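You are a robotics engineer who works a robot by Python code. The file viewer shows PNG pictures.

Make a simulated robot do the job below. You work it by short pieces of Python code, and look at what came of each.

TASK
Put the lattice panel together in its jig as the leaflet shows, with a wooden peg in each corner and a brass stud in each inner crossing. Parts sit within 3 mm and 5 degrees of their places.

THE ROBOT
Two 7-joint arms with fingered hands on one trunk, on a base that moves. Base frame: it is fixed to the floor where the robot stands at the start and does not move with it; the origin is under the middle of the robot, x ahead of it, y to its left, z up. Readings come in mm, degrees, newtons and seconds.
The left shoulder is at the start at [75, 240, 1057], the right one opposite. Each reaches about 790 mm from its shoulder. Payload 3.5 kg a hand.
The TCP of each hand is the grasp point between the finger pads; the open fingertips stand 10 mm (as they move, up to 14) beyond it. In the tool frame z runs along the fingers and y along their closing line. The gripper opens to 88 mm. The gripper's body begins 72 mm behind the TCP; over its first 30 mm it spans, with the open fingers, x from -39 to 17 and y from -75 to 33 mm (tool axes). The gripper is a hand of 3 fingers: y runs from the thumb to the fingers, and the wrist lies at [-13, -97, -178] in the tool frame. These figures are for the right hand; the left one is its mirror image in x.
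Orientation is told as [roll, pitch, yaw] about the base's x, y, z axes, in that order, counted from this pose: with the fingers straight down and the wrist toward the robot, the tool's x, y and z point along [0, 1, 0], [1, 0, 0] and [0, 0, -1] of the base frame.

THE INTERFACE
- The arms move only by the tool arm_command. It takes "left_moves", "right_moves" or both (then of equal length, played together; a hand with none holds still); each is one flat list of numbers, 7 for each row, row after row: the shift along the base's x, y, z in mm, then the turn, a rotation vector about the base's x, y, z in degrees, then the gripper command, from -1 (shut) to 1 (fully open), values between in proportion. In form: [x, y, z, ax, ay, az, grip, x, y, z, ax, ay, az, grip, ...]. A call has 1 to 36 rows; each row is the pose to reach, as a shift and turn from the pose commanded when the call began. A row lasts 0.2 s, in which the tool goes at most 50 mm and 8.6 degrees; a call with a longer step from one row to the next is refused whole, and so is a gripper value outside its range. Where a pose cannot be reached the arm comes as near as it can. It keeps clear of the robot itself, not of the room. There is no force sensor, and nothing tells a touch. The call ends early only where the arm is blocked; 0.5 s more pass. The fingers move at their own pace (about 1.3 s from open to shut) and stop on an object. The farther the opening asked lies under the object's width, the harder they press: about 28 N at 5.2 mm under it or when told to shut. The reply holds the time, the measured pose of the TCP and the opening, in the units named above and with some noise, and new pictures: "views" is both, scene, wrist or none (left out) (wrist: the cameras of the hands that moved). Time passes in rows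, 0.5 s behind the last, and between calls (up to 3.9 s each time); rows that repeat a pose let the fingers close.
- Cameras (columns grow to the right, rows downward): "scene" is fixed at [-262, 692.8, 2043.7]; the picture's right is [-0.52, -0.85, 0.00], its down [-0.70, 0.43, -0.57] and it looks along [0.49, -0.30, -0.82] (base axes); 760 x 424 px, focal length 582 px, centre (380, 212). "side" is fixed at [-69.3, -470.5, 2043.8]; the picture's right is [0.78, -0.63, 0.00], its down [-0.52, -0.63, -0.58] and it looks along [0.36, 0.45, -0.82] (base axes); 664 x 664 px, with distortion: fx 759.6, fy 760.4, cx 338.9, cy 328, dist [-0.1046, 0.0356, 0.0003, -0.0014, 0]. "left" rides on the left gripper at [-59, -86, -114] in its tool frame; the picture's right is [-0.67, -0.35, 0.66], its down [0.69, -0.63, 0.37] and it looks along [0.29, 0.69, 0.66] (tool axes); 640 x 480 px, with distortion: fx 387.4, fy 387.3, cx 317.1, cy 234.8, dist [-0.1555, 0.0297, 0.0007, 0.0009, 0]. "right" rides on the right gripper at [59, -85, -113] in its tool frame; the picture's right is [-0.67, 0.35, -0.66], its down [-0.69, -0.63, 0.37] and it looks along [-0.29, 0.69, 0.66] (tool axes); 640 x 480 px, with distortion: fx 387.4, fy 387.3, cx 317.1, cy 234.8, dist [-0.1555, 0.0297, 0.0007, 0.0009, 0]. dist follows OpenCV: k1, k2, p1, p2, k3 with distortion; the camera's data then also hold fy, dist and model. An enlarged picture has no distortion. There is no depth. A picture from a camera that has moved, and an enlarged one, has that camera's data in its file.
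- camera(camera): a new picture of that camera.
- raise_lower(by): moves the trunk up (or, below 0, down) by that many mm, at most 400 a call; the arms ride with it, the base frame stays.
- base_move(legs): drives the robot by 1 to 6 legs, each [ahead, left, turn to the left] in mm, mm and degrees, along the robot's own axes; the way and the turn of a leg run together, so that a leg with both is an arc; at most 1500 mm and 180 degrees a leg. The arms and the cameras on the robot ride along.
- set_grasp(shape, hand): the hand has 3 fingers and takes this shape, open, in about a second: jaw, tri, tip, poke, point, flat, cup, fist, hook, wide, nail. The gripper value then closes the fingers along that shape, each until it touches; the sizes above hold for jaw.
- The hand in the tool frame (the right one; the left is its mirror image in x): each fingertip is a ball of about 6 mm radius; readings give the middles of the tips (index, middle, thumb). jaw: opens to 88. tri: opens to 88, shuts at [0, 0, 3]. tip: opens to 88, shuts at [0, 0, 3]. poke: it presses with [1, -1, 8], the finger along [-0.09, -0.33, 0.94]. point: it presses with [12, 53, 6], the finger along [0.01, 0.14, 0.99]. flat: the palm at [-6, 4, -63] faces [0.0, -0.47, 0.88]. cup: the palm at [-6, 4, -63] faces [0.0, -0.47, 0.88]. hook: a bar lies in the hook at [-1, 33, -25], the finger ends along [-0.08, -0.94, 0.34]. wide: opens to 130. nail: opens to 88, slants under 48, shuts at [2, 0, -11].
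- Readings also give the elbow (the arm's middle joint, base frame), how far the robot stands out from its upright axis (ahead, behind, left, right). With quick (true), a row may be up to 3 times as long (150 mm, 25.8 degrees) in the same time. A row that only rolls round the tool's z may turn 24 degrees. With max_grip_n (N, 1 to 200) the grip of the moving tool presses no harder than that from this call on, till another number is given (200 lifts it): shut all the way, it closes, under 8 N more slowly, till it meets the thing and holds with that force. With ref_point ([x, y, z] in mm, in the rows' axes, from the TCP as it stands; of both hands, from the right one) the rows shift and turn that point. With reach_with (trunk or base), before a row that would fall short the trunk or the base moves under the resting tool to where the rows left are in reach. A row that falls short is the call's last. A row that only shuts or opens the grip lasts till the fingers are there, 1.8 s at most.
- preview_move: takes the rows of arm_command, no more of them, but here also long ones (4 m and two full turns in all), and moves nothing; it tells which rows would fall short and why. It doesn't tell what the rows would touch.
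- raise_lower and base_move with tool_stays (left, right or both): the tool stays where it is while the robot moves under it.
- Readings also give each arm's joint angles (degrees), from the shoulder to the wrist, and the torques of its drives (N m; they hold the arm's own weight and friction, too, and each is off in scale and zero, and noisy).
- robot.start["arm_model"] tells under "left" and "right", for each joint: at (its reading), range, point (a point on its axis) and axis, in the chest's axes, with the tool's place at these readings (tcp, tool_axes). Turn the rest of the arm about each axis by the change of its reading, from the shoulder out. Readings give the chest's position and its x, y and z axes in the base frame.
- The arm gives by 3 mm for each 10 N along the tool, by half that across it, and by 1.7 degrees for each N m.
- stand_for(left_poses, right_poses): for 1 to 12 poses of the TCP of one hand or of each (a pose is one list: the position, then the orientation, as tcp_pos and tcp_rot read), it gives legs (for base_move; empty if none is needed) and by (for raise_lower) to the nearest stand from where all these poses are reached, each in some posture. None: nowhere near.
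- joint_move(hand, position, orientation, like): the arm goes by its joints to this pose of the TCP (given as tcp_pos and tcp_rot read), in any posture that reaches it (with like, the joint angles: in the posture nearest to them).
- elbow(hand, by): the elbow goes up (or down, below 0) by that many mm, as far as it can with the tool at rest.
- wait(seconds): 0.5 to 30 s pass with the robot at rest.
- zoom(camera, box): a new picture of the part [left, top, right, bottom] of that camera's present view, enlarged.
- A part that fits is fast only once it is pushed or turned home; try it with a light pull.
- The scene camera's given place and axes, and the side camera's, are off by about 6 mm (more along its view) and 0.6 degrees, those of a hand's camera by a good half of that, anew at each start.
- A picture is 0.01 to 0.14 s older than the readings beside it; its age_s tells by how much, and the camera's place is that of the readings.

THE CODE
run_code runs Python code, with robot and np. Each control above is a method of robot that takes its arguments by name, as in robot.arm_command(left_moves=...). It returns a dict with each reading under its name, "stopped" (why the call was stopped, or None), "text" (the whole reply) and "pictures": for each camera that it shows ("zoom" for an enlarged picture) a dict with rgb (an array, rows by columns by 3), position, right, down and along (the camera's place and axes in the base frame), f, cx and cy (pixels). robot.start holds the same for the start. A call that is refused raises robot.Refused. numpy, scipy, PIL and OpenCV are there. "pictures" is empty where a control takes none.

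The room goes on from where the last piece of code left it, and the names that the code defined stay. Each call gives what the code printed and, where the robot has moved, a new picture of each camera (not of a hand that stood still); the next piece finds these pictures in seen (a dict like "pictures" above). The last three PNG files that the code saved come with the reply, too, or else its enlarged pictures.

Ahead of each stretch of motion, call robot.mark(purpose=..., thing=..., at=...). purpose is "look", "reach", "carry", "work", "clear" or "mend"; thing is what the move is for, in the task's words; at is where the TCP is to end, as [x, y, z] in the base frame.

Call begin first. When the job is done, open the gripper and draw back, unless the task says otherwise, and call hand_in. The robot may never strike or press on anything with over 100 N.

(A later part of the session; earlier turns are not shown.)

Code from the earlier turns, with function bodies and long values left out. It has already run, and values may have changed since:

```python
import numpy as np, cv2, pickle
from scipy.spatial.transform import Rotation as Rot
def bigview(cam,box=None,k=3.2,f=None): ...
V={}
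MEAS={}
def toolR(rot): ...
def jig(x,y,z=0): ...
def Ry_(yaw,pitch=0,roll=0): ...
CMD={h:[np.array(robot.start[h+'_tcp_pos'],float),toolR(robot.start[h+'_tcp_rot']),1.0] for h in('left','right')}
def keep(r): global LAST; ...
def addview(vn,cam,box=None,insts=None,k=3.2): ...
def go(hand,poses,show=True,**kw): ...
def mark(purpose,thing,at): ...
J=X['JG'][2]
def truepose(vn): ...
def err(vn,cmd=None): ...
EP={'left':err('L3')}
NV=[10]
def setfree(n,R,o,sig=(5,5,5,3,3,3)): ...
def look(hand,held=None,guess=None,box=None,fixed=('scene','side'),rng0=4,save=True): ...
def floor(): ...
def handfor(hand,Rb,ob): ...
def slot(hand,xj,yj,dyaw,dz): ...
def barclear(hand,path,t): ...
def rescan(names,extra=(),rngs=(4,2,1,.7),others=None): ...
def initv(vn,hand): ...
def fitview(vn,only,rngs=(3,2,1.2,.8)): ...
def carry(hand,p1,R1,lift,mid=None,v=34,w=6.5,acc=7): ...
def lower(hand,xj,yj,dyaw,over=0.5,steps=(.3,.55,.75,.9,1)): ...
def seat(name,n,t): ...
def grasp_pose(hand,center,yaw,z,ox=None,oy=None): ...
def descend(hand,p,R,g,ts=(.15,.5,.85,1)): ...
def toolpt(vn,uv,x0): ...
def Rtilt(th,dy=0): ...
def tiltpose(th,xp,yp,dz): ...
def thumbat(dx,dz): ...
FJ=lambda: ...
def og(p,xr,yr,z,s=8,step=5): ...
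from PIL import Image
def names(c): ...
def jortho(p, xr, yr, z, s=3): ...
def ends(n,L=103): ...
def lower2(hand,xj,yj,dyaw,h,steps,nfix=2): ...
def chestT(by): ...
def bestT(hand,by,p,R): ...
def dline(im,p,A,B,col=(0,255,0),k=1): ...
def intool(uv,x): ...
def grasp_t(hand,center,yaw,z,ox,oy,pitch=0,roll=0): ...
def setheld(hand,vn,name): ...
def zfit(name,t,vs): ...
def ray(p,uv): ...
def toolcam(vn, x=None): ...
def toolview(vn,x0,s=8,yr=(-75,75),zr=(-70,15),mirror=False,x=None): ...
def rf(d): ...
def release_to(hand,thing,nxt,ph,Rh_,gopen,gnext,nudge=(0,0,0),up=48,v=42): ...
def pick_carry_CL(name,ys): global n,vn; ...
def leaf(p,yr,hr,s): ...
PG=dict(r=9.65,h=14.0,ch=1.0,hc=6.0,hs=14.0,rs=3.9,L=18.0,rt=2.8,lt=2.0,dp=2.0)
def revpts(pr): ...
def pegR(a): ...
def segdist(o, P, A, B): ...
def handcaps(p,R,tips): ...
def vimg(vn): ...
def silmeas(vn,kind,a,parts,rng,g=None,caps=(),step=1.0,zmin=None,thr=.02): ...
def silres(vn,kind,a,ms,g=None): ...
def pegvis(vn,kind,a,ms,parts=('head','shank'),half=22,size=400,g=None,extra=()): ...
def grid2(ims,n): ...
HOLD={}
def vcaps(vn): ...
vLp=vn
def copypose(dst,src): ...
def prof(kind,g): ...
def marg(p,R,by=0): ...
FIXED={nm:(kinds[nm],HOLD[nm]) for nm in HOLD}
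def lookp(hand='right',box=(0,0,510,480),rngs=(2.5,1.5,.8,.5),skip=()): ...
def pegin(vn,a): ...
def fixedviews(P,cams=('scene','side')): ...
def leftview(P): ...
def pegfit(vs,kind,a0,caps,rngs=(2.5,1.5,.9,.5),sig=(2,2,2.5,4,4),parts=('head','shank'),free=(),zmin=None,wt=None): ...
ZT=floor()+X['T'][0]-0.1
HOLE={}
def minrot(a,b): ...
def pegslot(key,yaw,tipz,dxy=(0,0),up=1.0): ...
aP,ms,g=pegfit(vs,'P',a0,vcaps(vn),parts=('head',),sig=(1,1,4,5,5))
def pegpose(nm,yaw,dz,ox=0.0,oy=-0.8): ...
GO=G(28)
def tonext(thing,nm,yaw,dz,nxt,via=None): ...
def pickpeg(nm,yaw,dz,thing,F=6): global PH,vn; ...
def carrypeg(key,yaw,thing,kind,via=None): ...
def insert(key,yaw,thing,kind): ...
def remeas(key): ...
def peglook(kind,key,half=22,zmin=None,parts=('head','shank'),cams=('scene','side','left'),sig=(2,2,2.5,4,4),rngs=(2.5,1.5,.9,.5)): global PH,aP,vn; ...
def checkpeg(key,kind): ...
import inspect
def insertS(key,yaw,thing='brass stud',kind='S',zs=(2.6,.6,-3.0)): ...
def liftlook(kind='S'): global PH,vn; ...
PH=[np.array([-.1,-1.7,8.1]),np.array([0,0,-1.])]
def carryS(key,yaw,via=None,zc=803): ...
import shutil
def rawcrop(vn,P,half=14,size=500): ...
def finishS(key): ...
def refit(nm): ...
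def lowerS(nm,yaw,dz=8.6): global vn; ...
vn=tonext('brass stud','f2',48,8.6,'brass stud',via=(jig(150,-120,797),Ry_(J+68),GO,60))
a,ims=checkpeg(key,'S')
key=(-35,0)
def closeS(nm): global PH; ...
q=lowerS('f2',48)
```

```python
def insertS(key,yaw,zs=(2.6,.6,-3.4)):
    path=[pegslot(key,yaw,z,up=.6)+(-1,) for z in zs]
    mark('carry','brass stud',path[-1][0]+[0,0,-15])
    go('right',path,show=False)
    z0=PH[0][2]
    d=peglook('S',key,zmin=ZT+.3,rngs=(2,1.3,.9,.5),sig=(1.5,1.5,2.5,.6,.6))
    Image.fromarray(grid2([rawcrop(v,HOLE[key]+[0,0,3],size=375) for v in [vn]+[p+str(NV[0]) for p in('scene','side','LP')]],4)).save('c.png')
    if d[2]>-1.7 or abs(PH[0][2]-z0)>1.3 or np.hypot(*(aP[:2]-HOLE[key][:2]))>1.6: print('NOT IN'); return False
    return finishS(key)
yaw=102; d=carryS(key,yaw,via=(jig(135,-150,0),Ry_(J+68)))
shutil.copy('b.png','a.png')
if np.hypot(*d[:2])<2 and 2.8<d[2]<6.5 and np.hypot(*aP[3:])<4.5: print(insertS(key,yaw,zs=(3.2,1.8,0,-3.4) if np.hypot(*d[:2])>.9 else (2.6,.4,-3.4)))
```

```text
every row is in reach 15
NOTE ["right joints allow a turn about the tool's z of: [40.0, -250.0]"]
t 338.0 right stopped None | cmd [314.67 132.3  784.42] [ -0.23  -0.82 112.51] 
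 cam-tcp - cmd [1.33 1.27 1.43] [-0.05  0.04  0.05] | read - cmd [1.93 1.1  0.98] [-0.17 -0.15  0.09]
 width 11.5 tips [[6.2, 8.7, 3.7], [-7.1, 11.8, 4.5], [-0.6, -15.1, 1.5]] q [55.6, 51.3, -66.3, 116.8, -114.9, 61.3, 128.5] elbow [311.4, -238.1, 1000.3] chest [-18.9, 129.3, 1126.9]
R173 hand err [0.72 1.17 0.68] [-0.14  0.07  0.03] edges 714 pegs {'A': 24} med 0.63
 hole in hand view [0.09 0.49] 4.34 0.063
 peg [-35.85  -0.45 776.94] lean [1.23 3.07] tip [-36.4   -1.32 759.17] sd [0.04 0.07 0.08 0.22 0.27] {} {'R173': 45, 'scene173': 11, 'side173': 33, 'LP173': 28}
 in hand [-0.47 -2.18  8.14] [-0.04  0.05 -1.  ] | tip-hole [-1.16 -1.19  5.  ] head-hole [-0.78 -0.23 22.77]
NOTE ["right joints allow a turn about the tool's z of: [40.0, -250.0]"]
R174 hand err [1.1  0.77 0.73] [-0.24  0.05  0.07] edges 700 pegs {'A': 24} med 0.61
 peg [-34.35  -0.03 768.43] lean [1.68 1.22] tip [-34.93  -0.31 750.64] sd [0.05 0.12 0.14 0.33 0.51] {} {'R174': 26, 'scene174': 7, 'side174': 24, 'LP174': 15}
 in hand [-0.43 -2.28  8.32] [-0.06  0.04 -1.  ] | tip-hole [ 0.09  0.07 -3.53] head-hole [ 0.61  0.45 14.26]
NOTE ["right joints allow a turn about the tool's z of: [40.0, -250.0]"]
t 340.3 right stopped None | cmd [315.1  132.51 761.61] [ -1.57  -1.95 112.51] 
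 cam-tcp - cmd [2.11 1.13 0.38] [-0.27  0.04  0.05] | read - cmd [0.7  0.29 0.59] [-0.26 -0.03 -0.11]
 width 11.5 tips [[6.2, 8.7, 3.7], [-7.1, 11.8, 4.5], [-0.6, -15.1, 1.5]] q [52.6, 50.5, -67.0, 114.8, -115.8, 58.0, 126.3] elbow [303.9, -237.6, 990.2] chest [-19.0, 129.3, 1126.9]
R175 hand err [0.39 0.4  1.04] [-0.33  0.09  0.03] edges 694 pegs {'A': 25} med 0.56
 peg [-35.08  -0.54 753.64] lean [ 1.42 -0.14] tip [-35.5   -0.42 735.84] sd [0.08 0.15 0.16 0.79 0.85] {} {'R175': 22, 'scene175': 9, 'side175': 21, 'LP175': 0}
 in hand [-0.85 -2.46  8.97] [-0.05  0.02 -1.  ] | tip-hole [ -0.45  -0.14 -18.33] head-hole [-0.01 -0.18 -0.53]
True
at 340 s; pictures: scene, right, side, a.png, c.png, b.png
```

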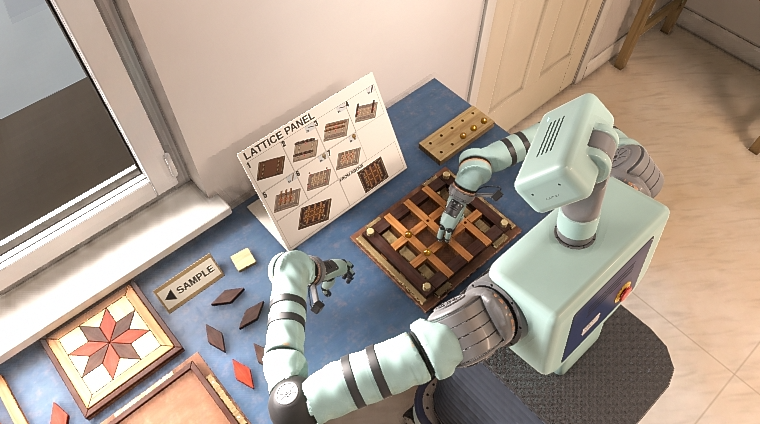

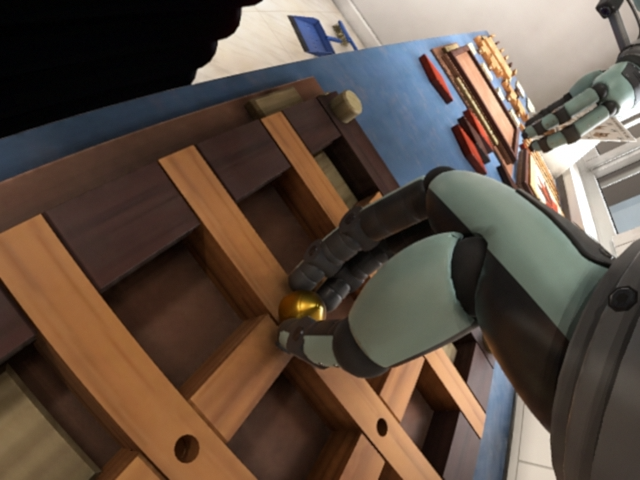

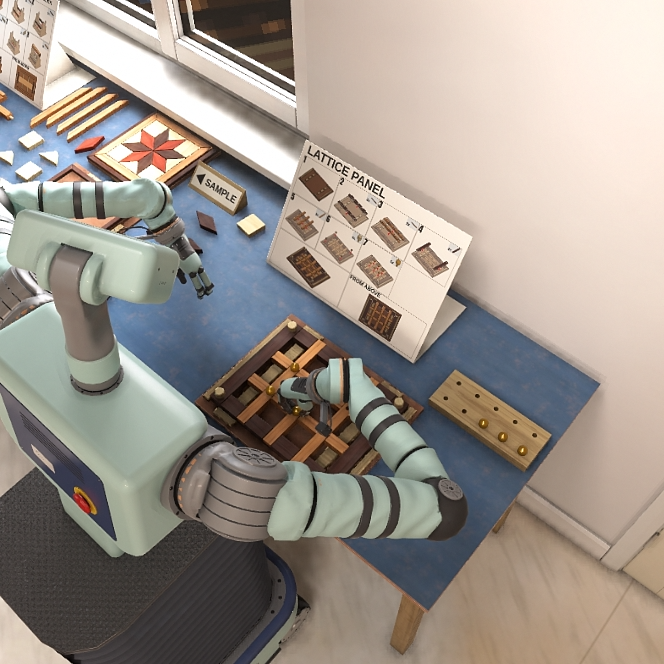

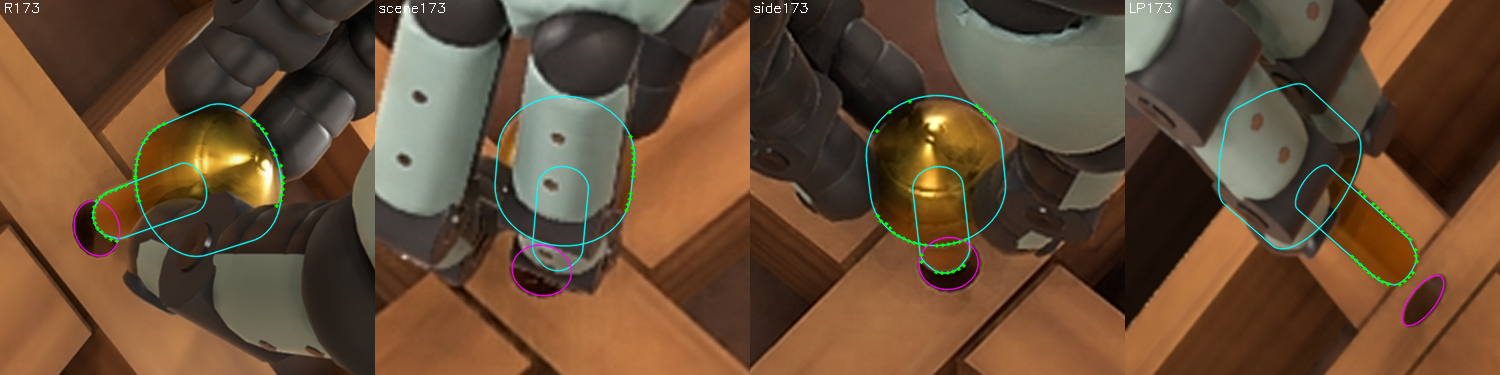

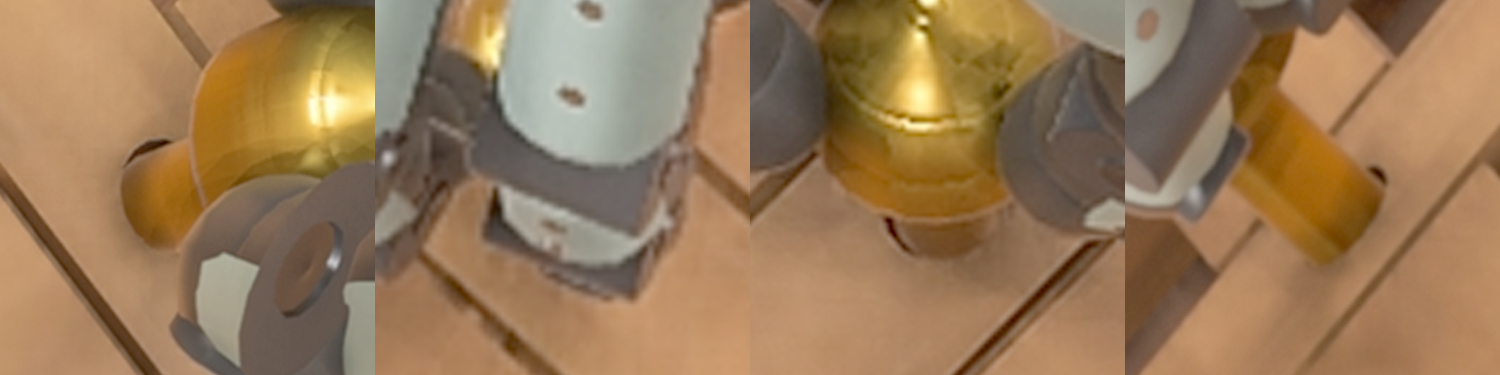

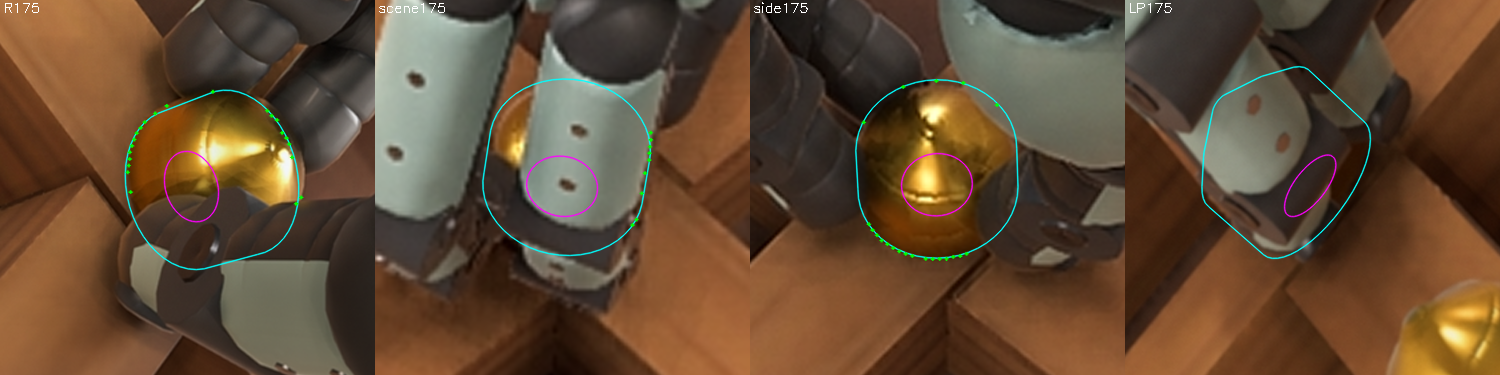

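```python
def fetch(prev,name,nm,pyaw,via,nkey):
    global vn,key
    vn=tonext('brass stud',nm,pyaw,8.6,'brass stud',via=via)
    a,ims=checkpeg(prev,'S'); FIXED[name]=('S',np.r_[a[:2],ZT,0,0])
    ims.append(pegvis(vn,'S',HOLD[nm],V[vn]['ms'].get(nm,[]),['head'],half=30,size=330))
    Image.fromarray(grid2(ims,4)).save('b.png')
    key=nkey; remeas(key)
    return a
a=fetch((-35,0),'G','n2',50,(jig(110,-160,797),Ry_(J+70),GO,60),(35,0))
```

```text
NOTE ["right joints allow a turn about the tool's z of: [40.0, -250.0]"]
every row is in reach 15
NOTE ["right joints allow a turn about the tool's z of: [20.0, -50.0]"]
t 346.0 right stopped None | cmd [ 582.42 -112.75  767.72] [-0.04 -0.14 60.36] 
 cam-tcp - cmd [ 0.54 -1.14  1.31] [ 0.01 -0.05  0.07] | read - cmd [ 0.68 -1.65  0.48] [-0.06 -0.04  0.24]
 width 27.9 tips [[8.5, 20.4, 3.9], [-6.9, 20.3, 4.5], [0.5, -21.5, 2.9]] q [48.0, 63.6, -48.2, 71.5, -90.7, 55.1, 115.7] elbow [279.9, -296.7, 1029.6] chest [-18.8, 128.9, 1125.8]
R176 hand err [-0.12 -0.95  0.21] [-0.14  0.1   0.05] edges 123 pegs {'n2': 24, 'n3': 42, 'D': 30} med 0.78
peg in tool [-1.19  0.99 24.21]
 peg [-35.39   0.02 753.58] lean [-0.58 -2.59] tip [-35.07   0.78 735.8 ] sd [0.07 0.08 0.07 0.68 0.74] {} {'scene177': 33, 'side177': 42, 'LP177': 64}
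 seated? (-35, 0) [-0.42  0.31 -0.59]
 hole scene178 [-0.16 -0.11] 4.17 0.043 True
 hole side178 [-0.08 -0.35] 4.26 0.031 True
at 346 s; pictures: scene, right, side, b.png
```

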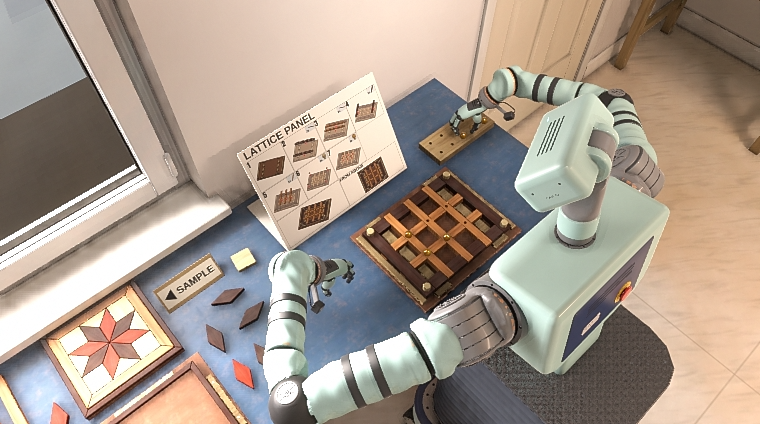

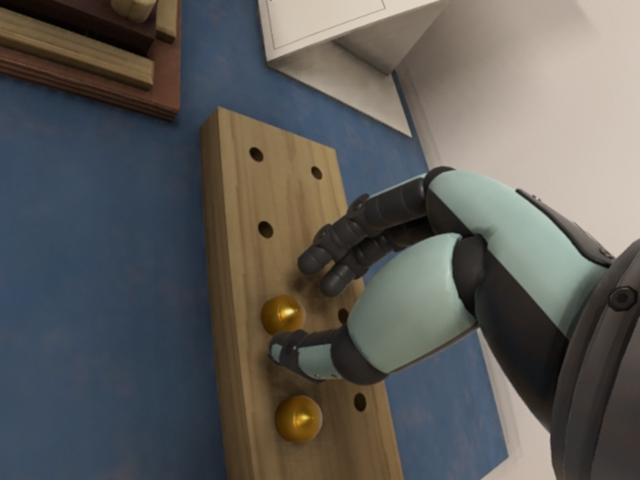

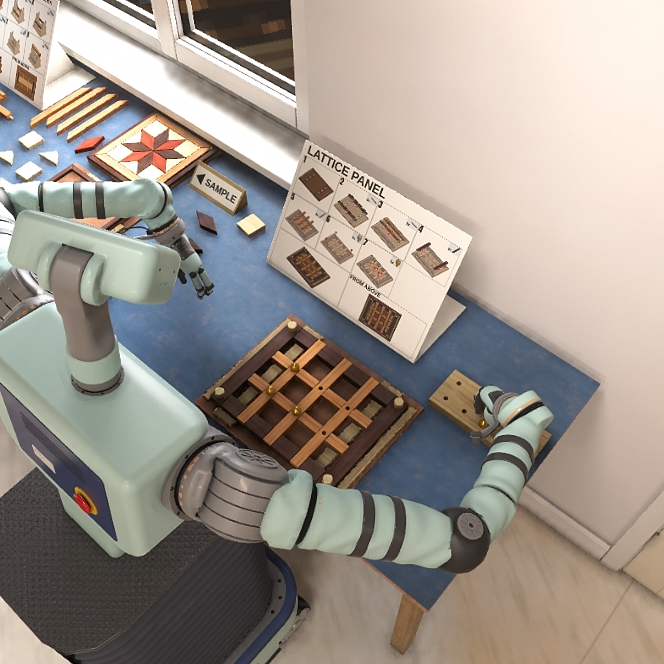

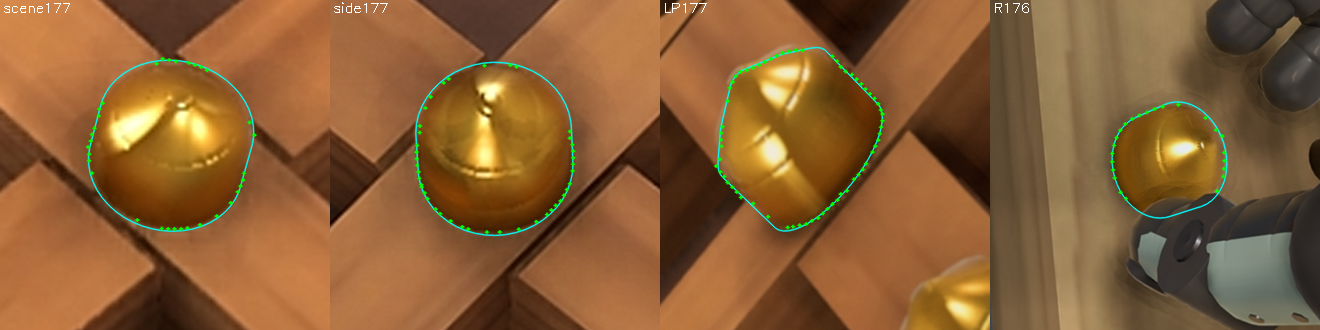

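```python
EP['right']=(np.array([.8,-.5,.1]),np.array([-.1,.1,.1]))
def pickS(nm,pyaw):
    q=lowerS(nm,pyaw)
    if abs(q[0]+.2)<1.0 and abs(q[1]+1.4)<1.3 and q[2]<8.95: closeS(nm); return True
    Image.fromarray(pegvis(vn,'S',HOLD[nm],V[vn]['ms'].get(nm,[]),['head'],half=30,size=500)).save('a.png'); return False
print(pickS('n2',50))
```

```text
NOTE ["right joints allow a turn about the tool's z of: [20.0, -40.0]"]
t 347.0 right stopped None | cmd [ 583.62 -111.9   752.22] [-0.04 -0.14 60.41] 
 cam-tcp - cmd [1.32 0.65 0.66] [0.12 0.03 0.09] | read - cmd [ 0.98 -0.2  -0.02] [-0.11 -0.12  0.09]
 width 27.9 tips [[8.5, 20.4, 3.9], [-6.9, 20.3, 4.5], [0.5, -21.5, 2.9]] q [47.8, 61.4, -48.4, 68.5, -90.3, 54.4, 113.6] elbow [282.7, -291.7, 1016.8] chest [-18.8, 128.9, 1125.8]
R179 hand err [ 1.08 -0.69 -0.27] [0.08 0.13 0.08] edges 102 pegs {'n2': 29, 'n3': 34, 'D': 13} med 0.68
in tool [ 0.32 -1.19  8.22]
NOTE ["right joints allow a turn about the tool's z of: [20.0, -40.0]"]
NOTE ["right joints allow a turn about the tool's z of: [20.0, -50.0]"]
t 349.7 right stopped None | cmd [ 583.62 -111.9   780.22] [-0.04 -0.14 60.41] 
 cam-tcp - cmd [ 3.72 -0.06  1.2 ] [-0.05 -0.07  0.1 ] | read - cmd [ 2.08 -0.7   0.68] [-0.06 -0.04 -0.11]
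 width 11.8 tips [[7.8, 9.1, 3.6], [-7.1, 10.3, 3.1], [-0.2, -14.7, 1.5]] q [49.2, 64.5, -48.3, 72.3, -90.9, 56.1, 116.6] elbow [285.4, -297.6, 1032.8] chest [-18.7, 128.9, 1125.8]
R180 hand err [ 2.22 -0.54  0.29] [-0.18  0.19  0.04] edges 125 pegs {'n3': 38, 'D': 47} med 0.55
 peg [ 182.54 -291.29  773.1 ] lean [-0.97 -0.29] tip [ 182.86 -291.26  755.3 ] sd [0.1  0.06 0.12 0.24 0.26] {} {'R180': 49, 'scene180': 25, 'side180': 25, 'LP180': 0}
[array([ 0.11, -2.88,  7.42]), array([ 0.01, -0.01, -1.  ])]
True
at 350 s; pictures: scene, right, side, a.png
```

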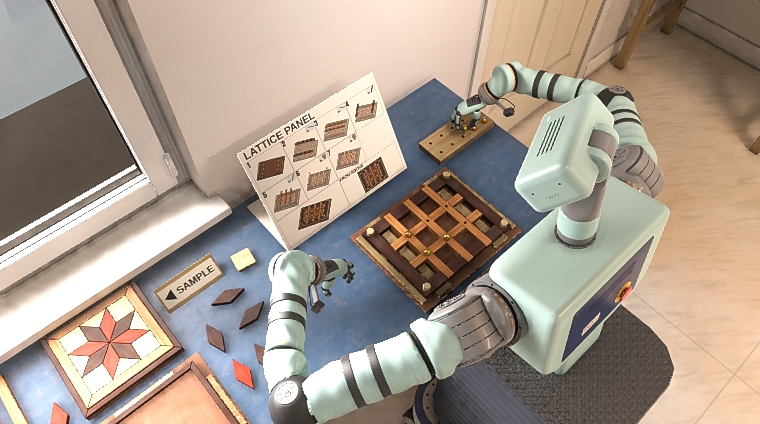

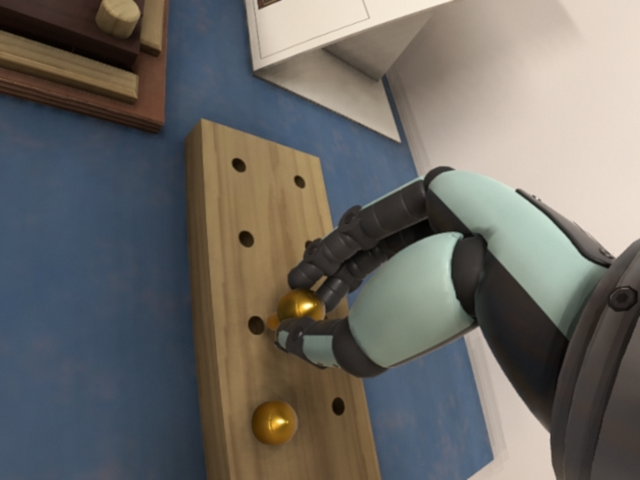

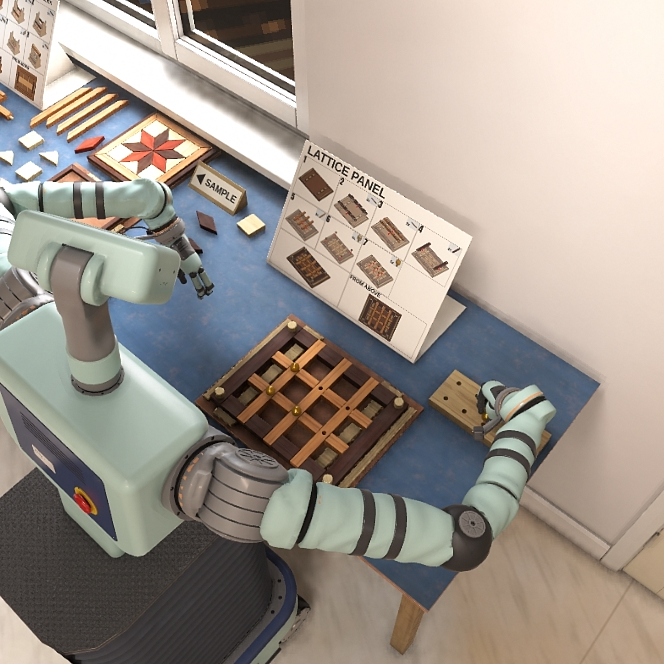

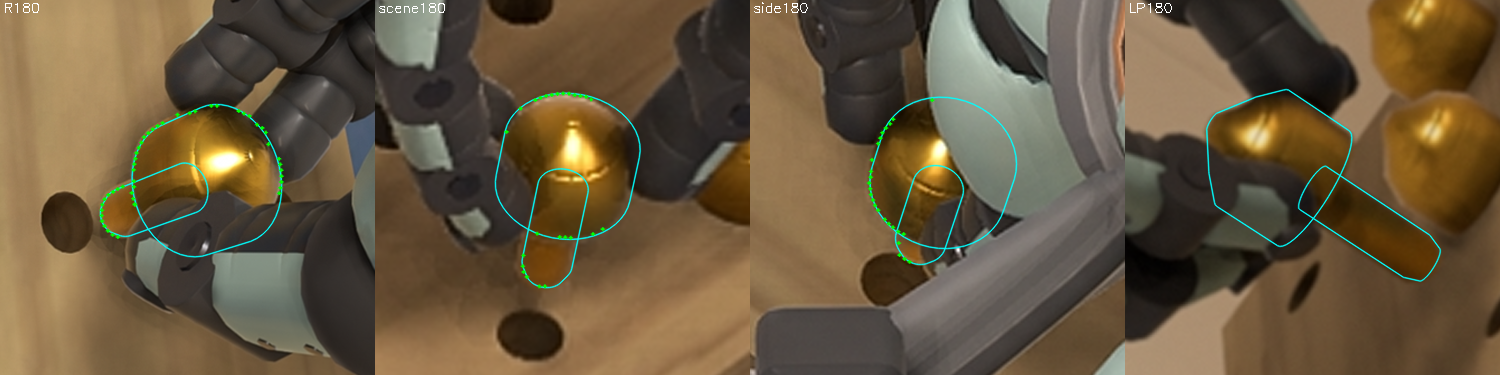

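```python
def placeS(key,yaw,via=None):
    d=carryS(key,yaw,via=via)
    shutil.copy('b.png','a.png')
    if np.hypot(*d[:2])<2 and 2.8<d[2]<6.5 and np.hypot(*aP[3:])<4.5: return insertS(key,yaw,zs=(3.2,1.8,0,-3.4) if np.hypot(*d[:2])>.9 else (2.6,.4,-3.4))
yaw=90; print(placeS(key,yaw))
```

```text
every row is in reach 14
NOTE ["right joints allow a turn about the tool's z of: [40.0, -270.0]"]
t 353.1 right stopped None | cmd [384.47 146.37 783.27] [  0.27   0.39 100.51] 
 cam-tcp - cmd [2.41 1.96 1.45] [ 0.09 -0.04 -0.16] | read - cmd [ 0.23 -0.77 -0.57] [ 0.04 -0.26 -0.11]
 width 11.5 tips [[8.0, 10.2, 3.9], [-7.1, 10.3, 3.1], [-0.2, -14.7, 1.5]] q [59.3, 48.6, -65.2, 105.7, -113.9, 59.4, 134.4] elbow [327.8, -217.1, 1006.2] chest [-18.1, 129.7, 1126.3]

Python died in this piece (out of memory, or a crash in a library). The names are as they were before it; the robot is as its last call left it.
at 353 s; pictures: scene, right, side, 2781_zoom.png, 2782_zoom.png, 2783_zoom.png
```

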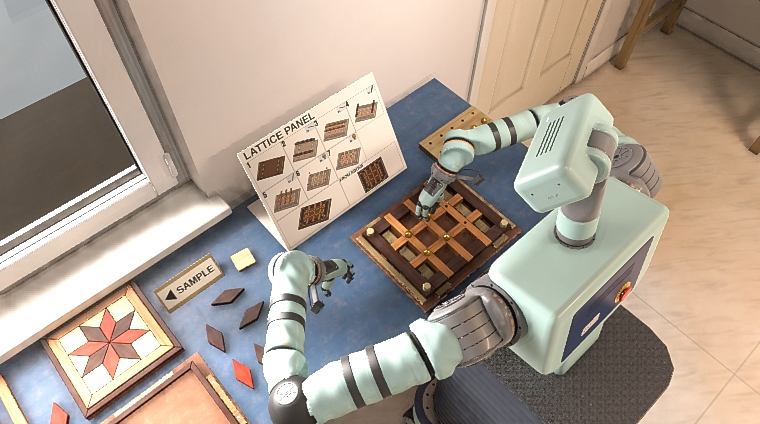

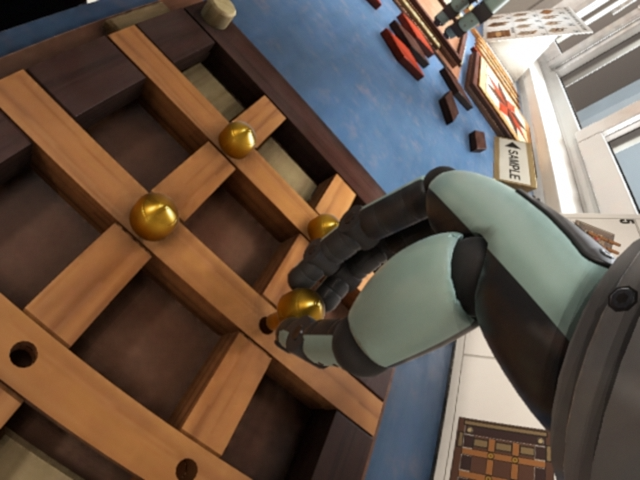

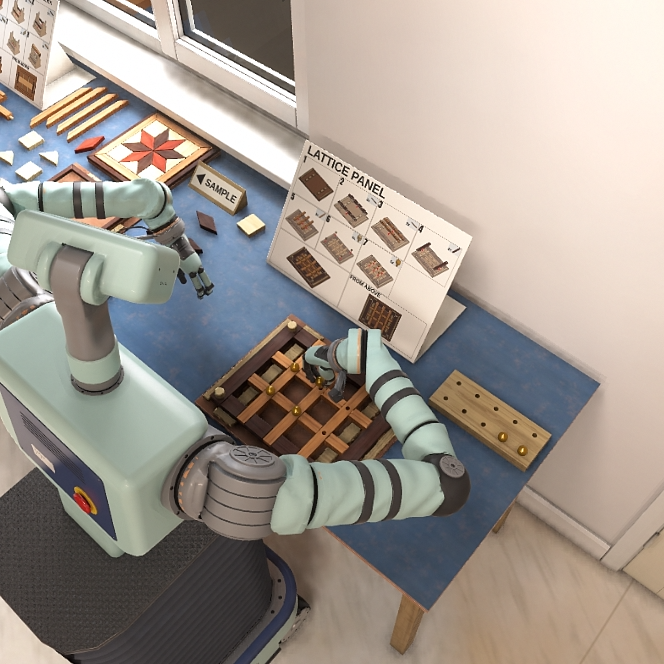

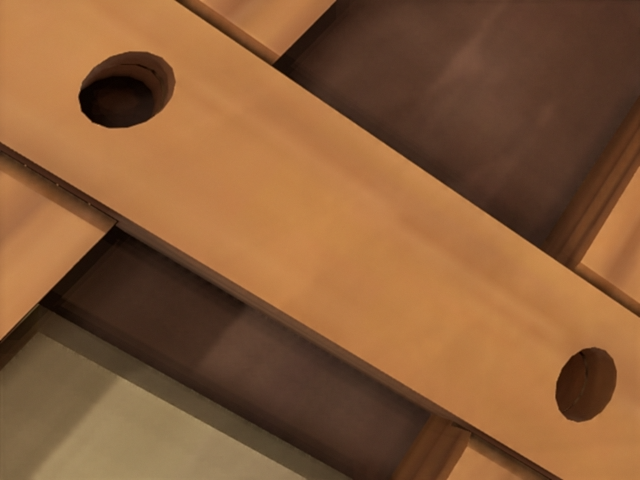

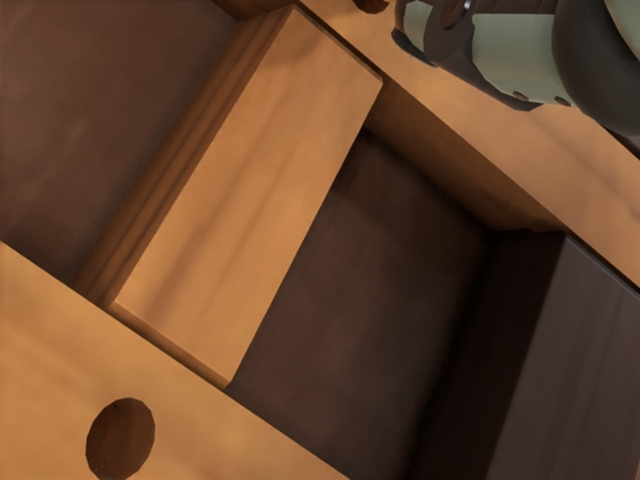

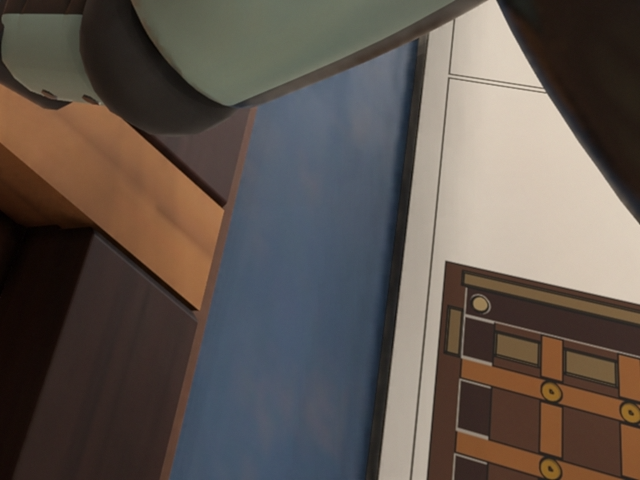

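```python
import sys, gc, resource
print(resource.getrusage(resource.RUSAGE_SELF).ru_maxrss/1e3,'MB', len(V), len(MEAS))
def nb(o,d=0):
    if isinstance(o,np.ndarray): return o.nbytes
    if d>4: return 0
    if isinstance(o,dict): return sum(nb(v,d+1) for v in o.values())
    if isinstance(o,(list,tuple)): return sum(nb(v,d+1) for v in o[:2000])
    return 0
big=sorted([(nb(v)/1e6,k) for k,v in list(globals().items()) if not k.startswith('__')],reverse=True)[:15]; print(big)
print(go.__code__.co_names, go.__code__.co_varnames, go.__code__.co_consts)
print(V['R180'].keys(), V['side180'].keys(), vLp)
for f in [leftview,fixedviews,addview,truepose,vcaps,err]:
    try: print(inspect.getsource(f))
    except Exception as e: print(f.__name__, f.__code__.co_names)
print(CMD['right'],key,PH)
```

```text
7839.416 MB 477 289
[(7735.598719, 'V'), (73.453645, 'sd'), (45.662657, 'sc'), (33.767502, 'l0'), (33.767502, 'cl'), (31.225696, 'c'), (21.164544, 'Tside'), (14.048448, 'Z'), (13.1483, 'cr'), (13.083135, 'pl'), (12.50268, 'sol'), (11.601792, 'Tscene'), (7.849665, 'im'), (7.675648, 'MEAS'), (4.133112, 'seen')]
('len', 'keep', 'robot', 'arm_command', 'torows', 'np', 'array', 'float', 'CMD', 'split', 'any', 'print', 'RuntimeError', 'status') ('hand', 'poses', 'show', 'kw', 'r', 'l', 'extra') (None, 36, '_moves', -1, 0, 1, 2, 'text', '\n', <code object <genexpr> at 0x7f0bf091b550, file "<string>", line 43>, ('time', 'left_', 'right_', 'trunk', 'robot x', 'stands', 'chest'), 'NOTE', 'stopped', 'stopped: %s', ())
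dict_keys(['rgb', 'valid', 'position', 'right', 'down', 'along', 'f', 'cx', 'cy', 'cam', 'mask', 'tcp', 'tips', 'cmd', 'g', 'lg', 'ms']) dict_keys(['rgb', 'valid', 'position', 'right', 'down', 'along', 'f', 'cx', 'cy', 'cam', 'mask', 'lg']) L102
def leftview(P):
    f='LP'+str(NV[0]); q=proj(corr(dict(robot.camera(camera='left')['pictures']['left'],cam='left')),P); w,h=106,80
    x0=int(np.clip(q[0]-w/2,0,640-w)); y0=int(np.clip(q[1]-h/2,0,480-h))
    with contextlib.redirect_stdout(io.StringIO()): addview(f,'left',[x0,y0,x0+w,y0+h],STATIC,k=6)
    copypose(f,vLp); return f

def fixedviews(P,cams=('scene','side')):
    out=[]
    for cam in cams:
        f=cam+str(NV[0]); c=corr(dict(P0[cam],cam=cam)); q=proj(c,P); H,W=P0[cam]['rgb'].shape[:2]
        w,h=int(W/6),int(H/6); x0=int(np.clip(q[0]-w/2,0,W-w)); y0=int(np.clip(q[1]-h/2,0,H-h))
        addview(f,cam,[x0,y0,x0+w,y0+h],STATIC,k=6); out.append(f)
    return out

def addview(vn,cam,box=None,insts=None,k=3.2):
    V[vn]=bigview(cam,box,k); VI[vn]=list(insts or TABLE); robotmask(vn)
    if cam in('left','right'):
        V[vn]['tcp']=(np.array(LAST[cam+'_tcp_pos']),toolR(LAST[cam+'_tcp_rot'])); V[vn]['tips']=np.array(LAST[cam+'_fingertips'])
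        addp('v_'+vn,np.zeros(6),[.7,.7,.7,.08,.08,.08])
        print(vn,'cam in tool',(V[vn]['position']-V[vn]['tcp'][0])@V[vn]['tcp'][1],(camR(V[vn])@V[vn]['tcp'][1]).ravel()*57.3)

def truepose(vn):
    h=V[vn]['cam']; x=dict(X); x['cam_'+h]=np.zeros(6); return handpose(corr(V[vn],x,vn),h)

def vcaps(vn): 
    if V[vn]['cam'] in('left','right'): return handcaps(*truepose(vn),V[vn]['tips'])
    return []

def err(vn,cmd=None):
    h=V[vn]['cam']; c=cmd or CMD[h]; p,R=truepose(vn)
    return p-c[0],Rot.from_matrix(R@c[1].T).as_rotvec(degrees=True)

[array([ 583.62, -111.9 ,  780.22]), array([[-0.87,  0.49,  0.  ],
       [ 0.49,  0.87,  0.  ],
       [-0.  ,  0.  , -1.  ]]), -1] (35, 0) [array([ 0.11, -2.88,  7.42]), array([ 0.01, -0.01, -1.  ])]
at 353 s; pictures: none, as the robot has not moved
```

```python
def purge():
    for k_,v_ in V.items():
        if k_==vLp: continue
        for kk in list(v_.keys()):
            if kk in('rgb','valid','mask','g','lg') or (isinstance(v_[kk],np.ndarray) and v_[kk].nbytes>2e5): del v_[kk]
    gc.collect()
purge(); print(nb(V)/1e6)
EP['right']=(np.array([1.0,.4,.6]),np.array([-.05,.1,0]))
yaw=90; p1,R1=pegslot(key,yaw,4.5,up=.5)
CMD['right']=[np.array(p1),np.array(R1),-1]
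r=keep(robot.camera(camera='right'))
print(p1, LAST['right_tcp_pos'], LAST['right_tcp_rot'], np.degrees(Rot.from_matrix(toolR(LAST['right_tcp_rot'])@R1.T).as_rotvec()))
d=peglook('S',key,half=26)
```

```text
13.287879
Traceback (most recent call last):
  File "code187", line 12, in <module>
    print(p1, LAST['right_tcp_pos'], LAST['right_tcp_rot'], np.degrees(Rot.from_matrix(toolR(LAST['right_tcp_rot'])@R1.T).as_rotvec()))
              ~~~~^^^^^^^^^^^^^^^^^
KeyError: 'right_tcp_pos'
at 353 s; pictures: none, as the robot has not moved
```

```python
print(LAST.keys()); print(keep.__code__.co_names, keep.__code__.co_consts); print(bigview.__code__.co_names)
r=robot.camera(camera='right'); print(r.keys()); print(r['text'][:1500])
r=robot.zoom(camera='right',box=[200,200,400,350]); print(r.keys()); print(r['text'][:1500])
r=robot.preview_move(right_moves=[0,0,0,0,0,0,-1]); print(r.keys()); print(r['text'][:1500])
Image.fromarray(seen['right']['rgb']).save('a.png')
```

```text
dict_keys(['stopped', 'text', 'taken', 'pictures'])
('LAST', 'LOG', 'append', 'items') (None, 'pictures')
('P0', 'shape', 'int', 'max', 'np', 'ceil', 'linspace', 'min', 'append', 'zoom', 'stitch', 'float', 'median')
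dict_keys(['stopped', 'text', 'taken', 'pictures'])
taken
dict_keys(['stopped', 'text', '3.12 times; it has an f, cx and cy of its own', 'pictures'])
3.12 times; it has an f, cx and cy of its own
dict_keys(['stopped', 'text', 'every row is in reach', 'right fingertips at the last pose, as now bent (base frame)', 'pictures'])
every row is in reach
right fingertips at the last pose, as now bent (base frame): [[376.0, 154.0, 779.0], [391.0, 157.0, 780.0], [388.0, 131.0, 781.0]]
at 353 s; pictures: scene, side, a.png
```

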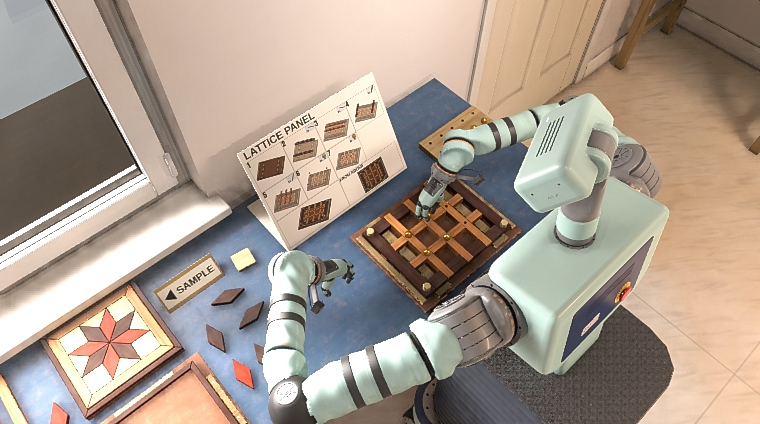

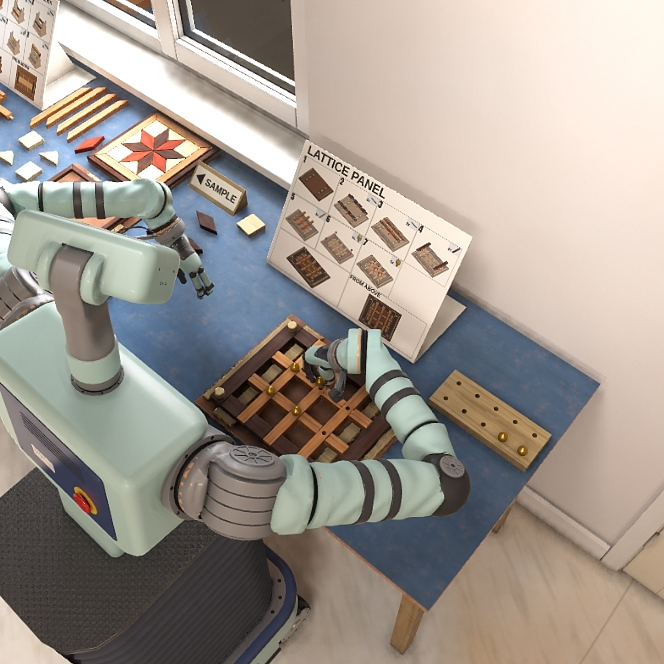

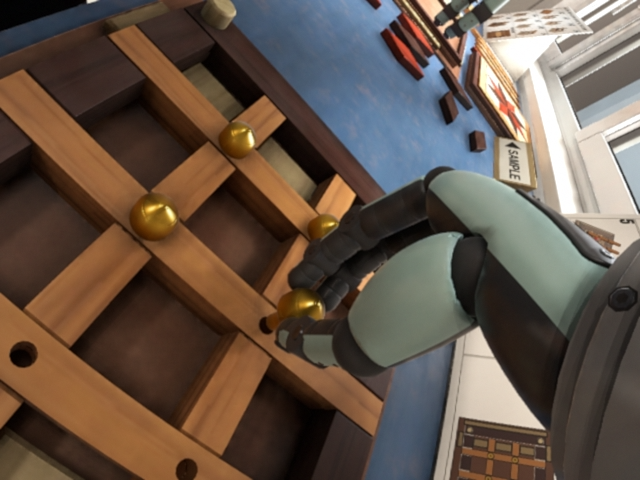

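```python
r=keep(robot.wait(seconds=.5))
print(p1, LAST['right_tcp_pos'], LAST['right_tcp_rot'], np.degrees(Rot.from_matrix(toolR(LAST['right_tcp_rot'])@R1.T).as_rotvec()))
d=peglook('S',key,half=26)
```

```text
[384.47 146.37 783.27] [384.7, 145.5, 782.7] [0.0, 0.4, 100.4] [ 0.04 -0.26 -0.11]
R181 hand err [0.88 0.72 0.28] [-0.03 -0.05 -0.06] edges 810 pegs {'A': 26, 'E': 23, 'F': 13, 'G': 28} med 0.73
 hole in hand view [0.03 0.29] 4.27 0.061
 peg [ 34.34   0.39 775.55] lean [0.6  2.38] tip [ 34.02  -0.31 757.76] sd [0.04 0.06 0.06 0.24 0.32] {} {'R181': 35, 'scene181': 20, 'side181': 20, 'LP181': 33}
 in hand [ 0.22 -1.85  8.02] [-0.01  0.03 -1.  ] | tip-hole [-0.71  0.12  3.59] head-hole [-0.53  0.86 21.37]
at 354 s; pictures: scene, side, b.png
```

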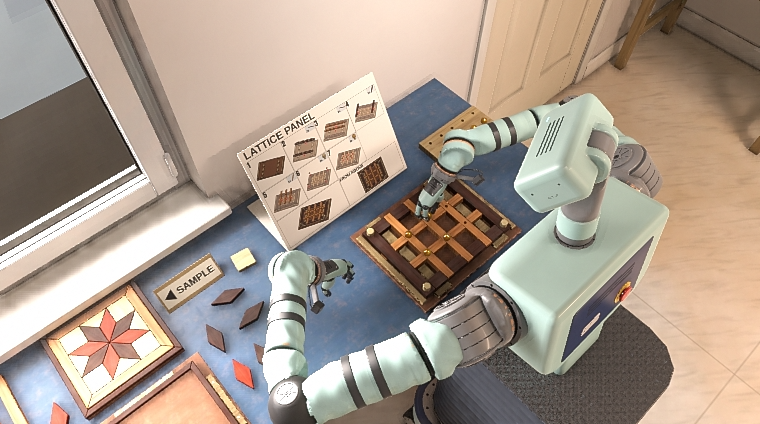

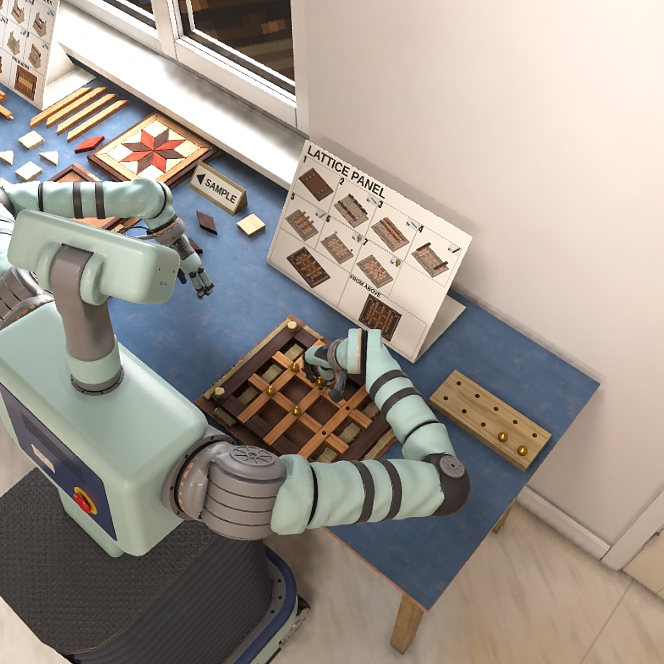

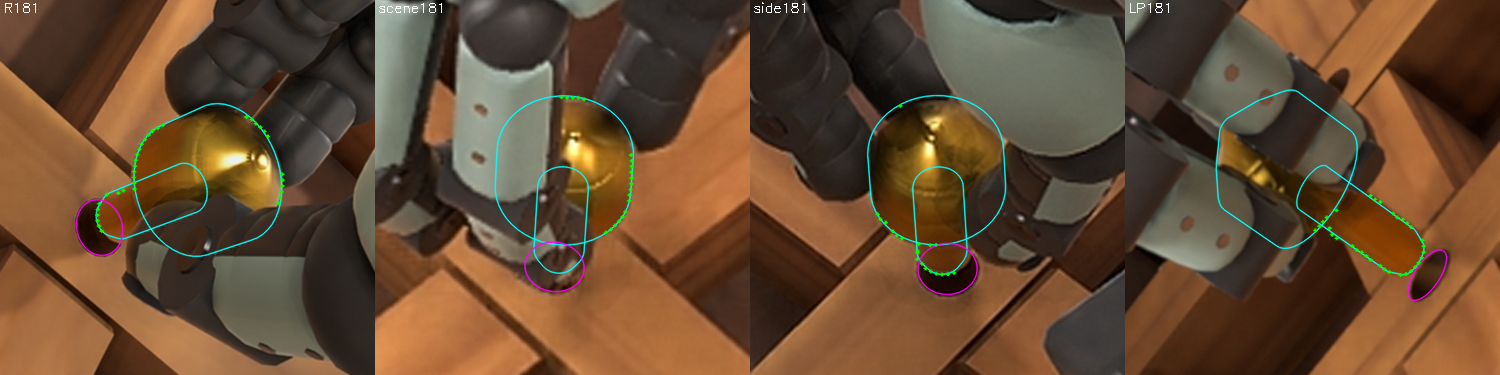

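```python
def placeS(key,yaw,via=None):
    d=carryS(key,yaw,via=via)
    shutil.copy('b.png','a.png')
    if np.hypot(*d[:2])<2 and 2.8<d[2]<6.5 and np.hypot(*aP[3:])<4.5: return insertS(key,yaw,zs=(3.2,1.8,0,-3.4) if np.hypot(*d[:2])>.9 else (2.6,.4,-3.4))
print(insertS(key,yaw,zs=(2.6,.4,-3.4)))
```

```text
NOTE ["right joints allow a turn about the tool's z of: [40.0, -270.0]"]
R182 hand err [ 1.18 -0.2  -0.21] [-0.14  0.06 -0.08] edges 802 pegs {'A': 18, 'E': 26, 'F': 14, 'G': 34} med 0.73
 peg [ 34.7   -1.13 768.45] lean [1.43 0.61] tip [ 34.23  -1.24 750.66] sd [0.05 0.08 0.09 0.32 0.43] {} {'R182': 26, 'scene182': 11, 'side182': 16, 'LP182': 20}
 in hand [ 0.53 -1.96  7.65] [-0.03  0.02 -1.  ] | tip-hole [-0.35 -0.76 -3.51] head-hole [ 0.1  -0.57 14.28]
NOTE ["right joints allow a turn about the tool's z of: [40.0, -270.0]"]
t 355.8 right stopped None | cmd [384.93 145.86 761.86] [ -0.44  -1.12 100.57] 
 cam-tcp - cmd [1.54 1.15 0.65] [-0.12  0.05 -0.07] | read - cmd [ 1.47 -0.96 -0.06] [-0.13  0.01 -0.27]
 width 12.0 tips [[6.9, 10.4, 2.4], [-8.3, 10.2, 3.2], [1.3, -14.4, 2.9]] q [56.3, 47.8, -65.2, 103.6, -113.5, 56.2, 131.8] elbow [320.8, -220.0, 991.3] chest [-18.2, 129.6, 1126.3]
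R183 hand err [ 0.38 -0.22  0.57] [-0.13  0.05 -0.08] edges 735 pegs {'A': 14, 'E': 23, 'F': 15, 'G': 35} med 0.71
 peg [ 34.12  -1.14 754.92] lean [ 2.43 -2.68] tip [ 33.53  -0.18 737.16] sd [0.07 0.12 0.12 0.66 0.73] {} {'R183': 39, 'scene183': 14, 'side183': 15, 'LP183': 2}
 in hand [ 0.32 -2.44  7.46] [-0.04 -0.04 -1.  ] | tip-hole [ -1.22   0.15 -17.02] head-hole [-0.46 -0.68  0.75]
True
at 356 s; pictures: scene, right, side, c.png, b.png
```

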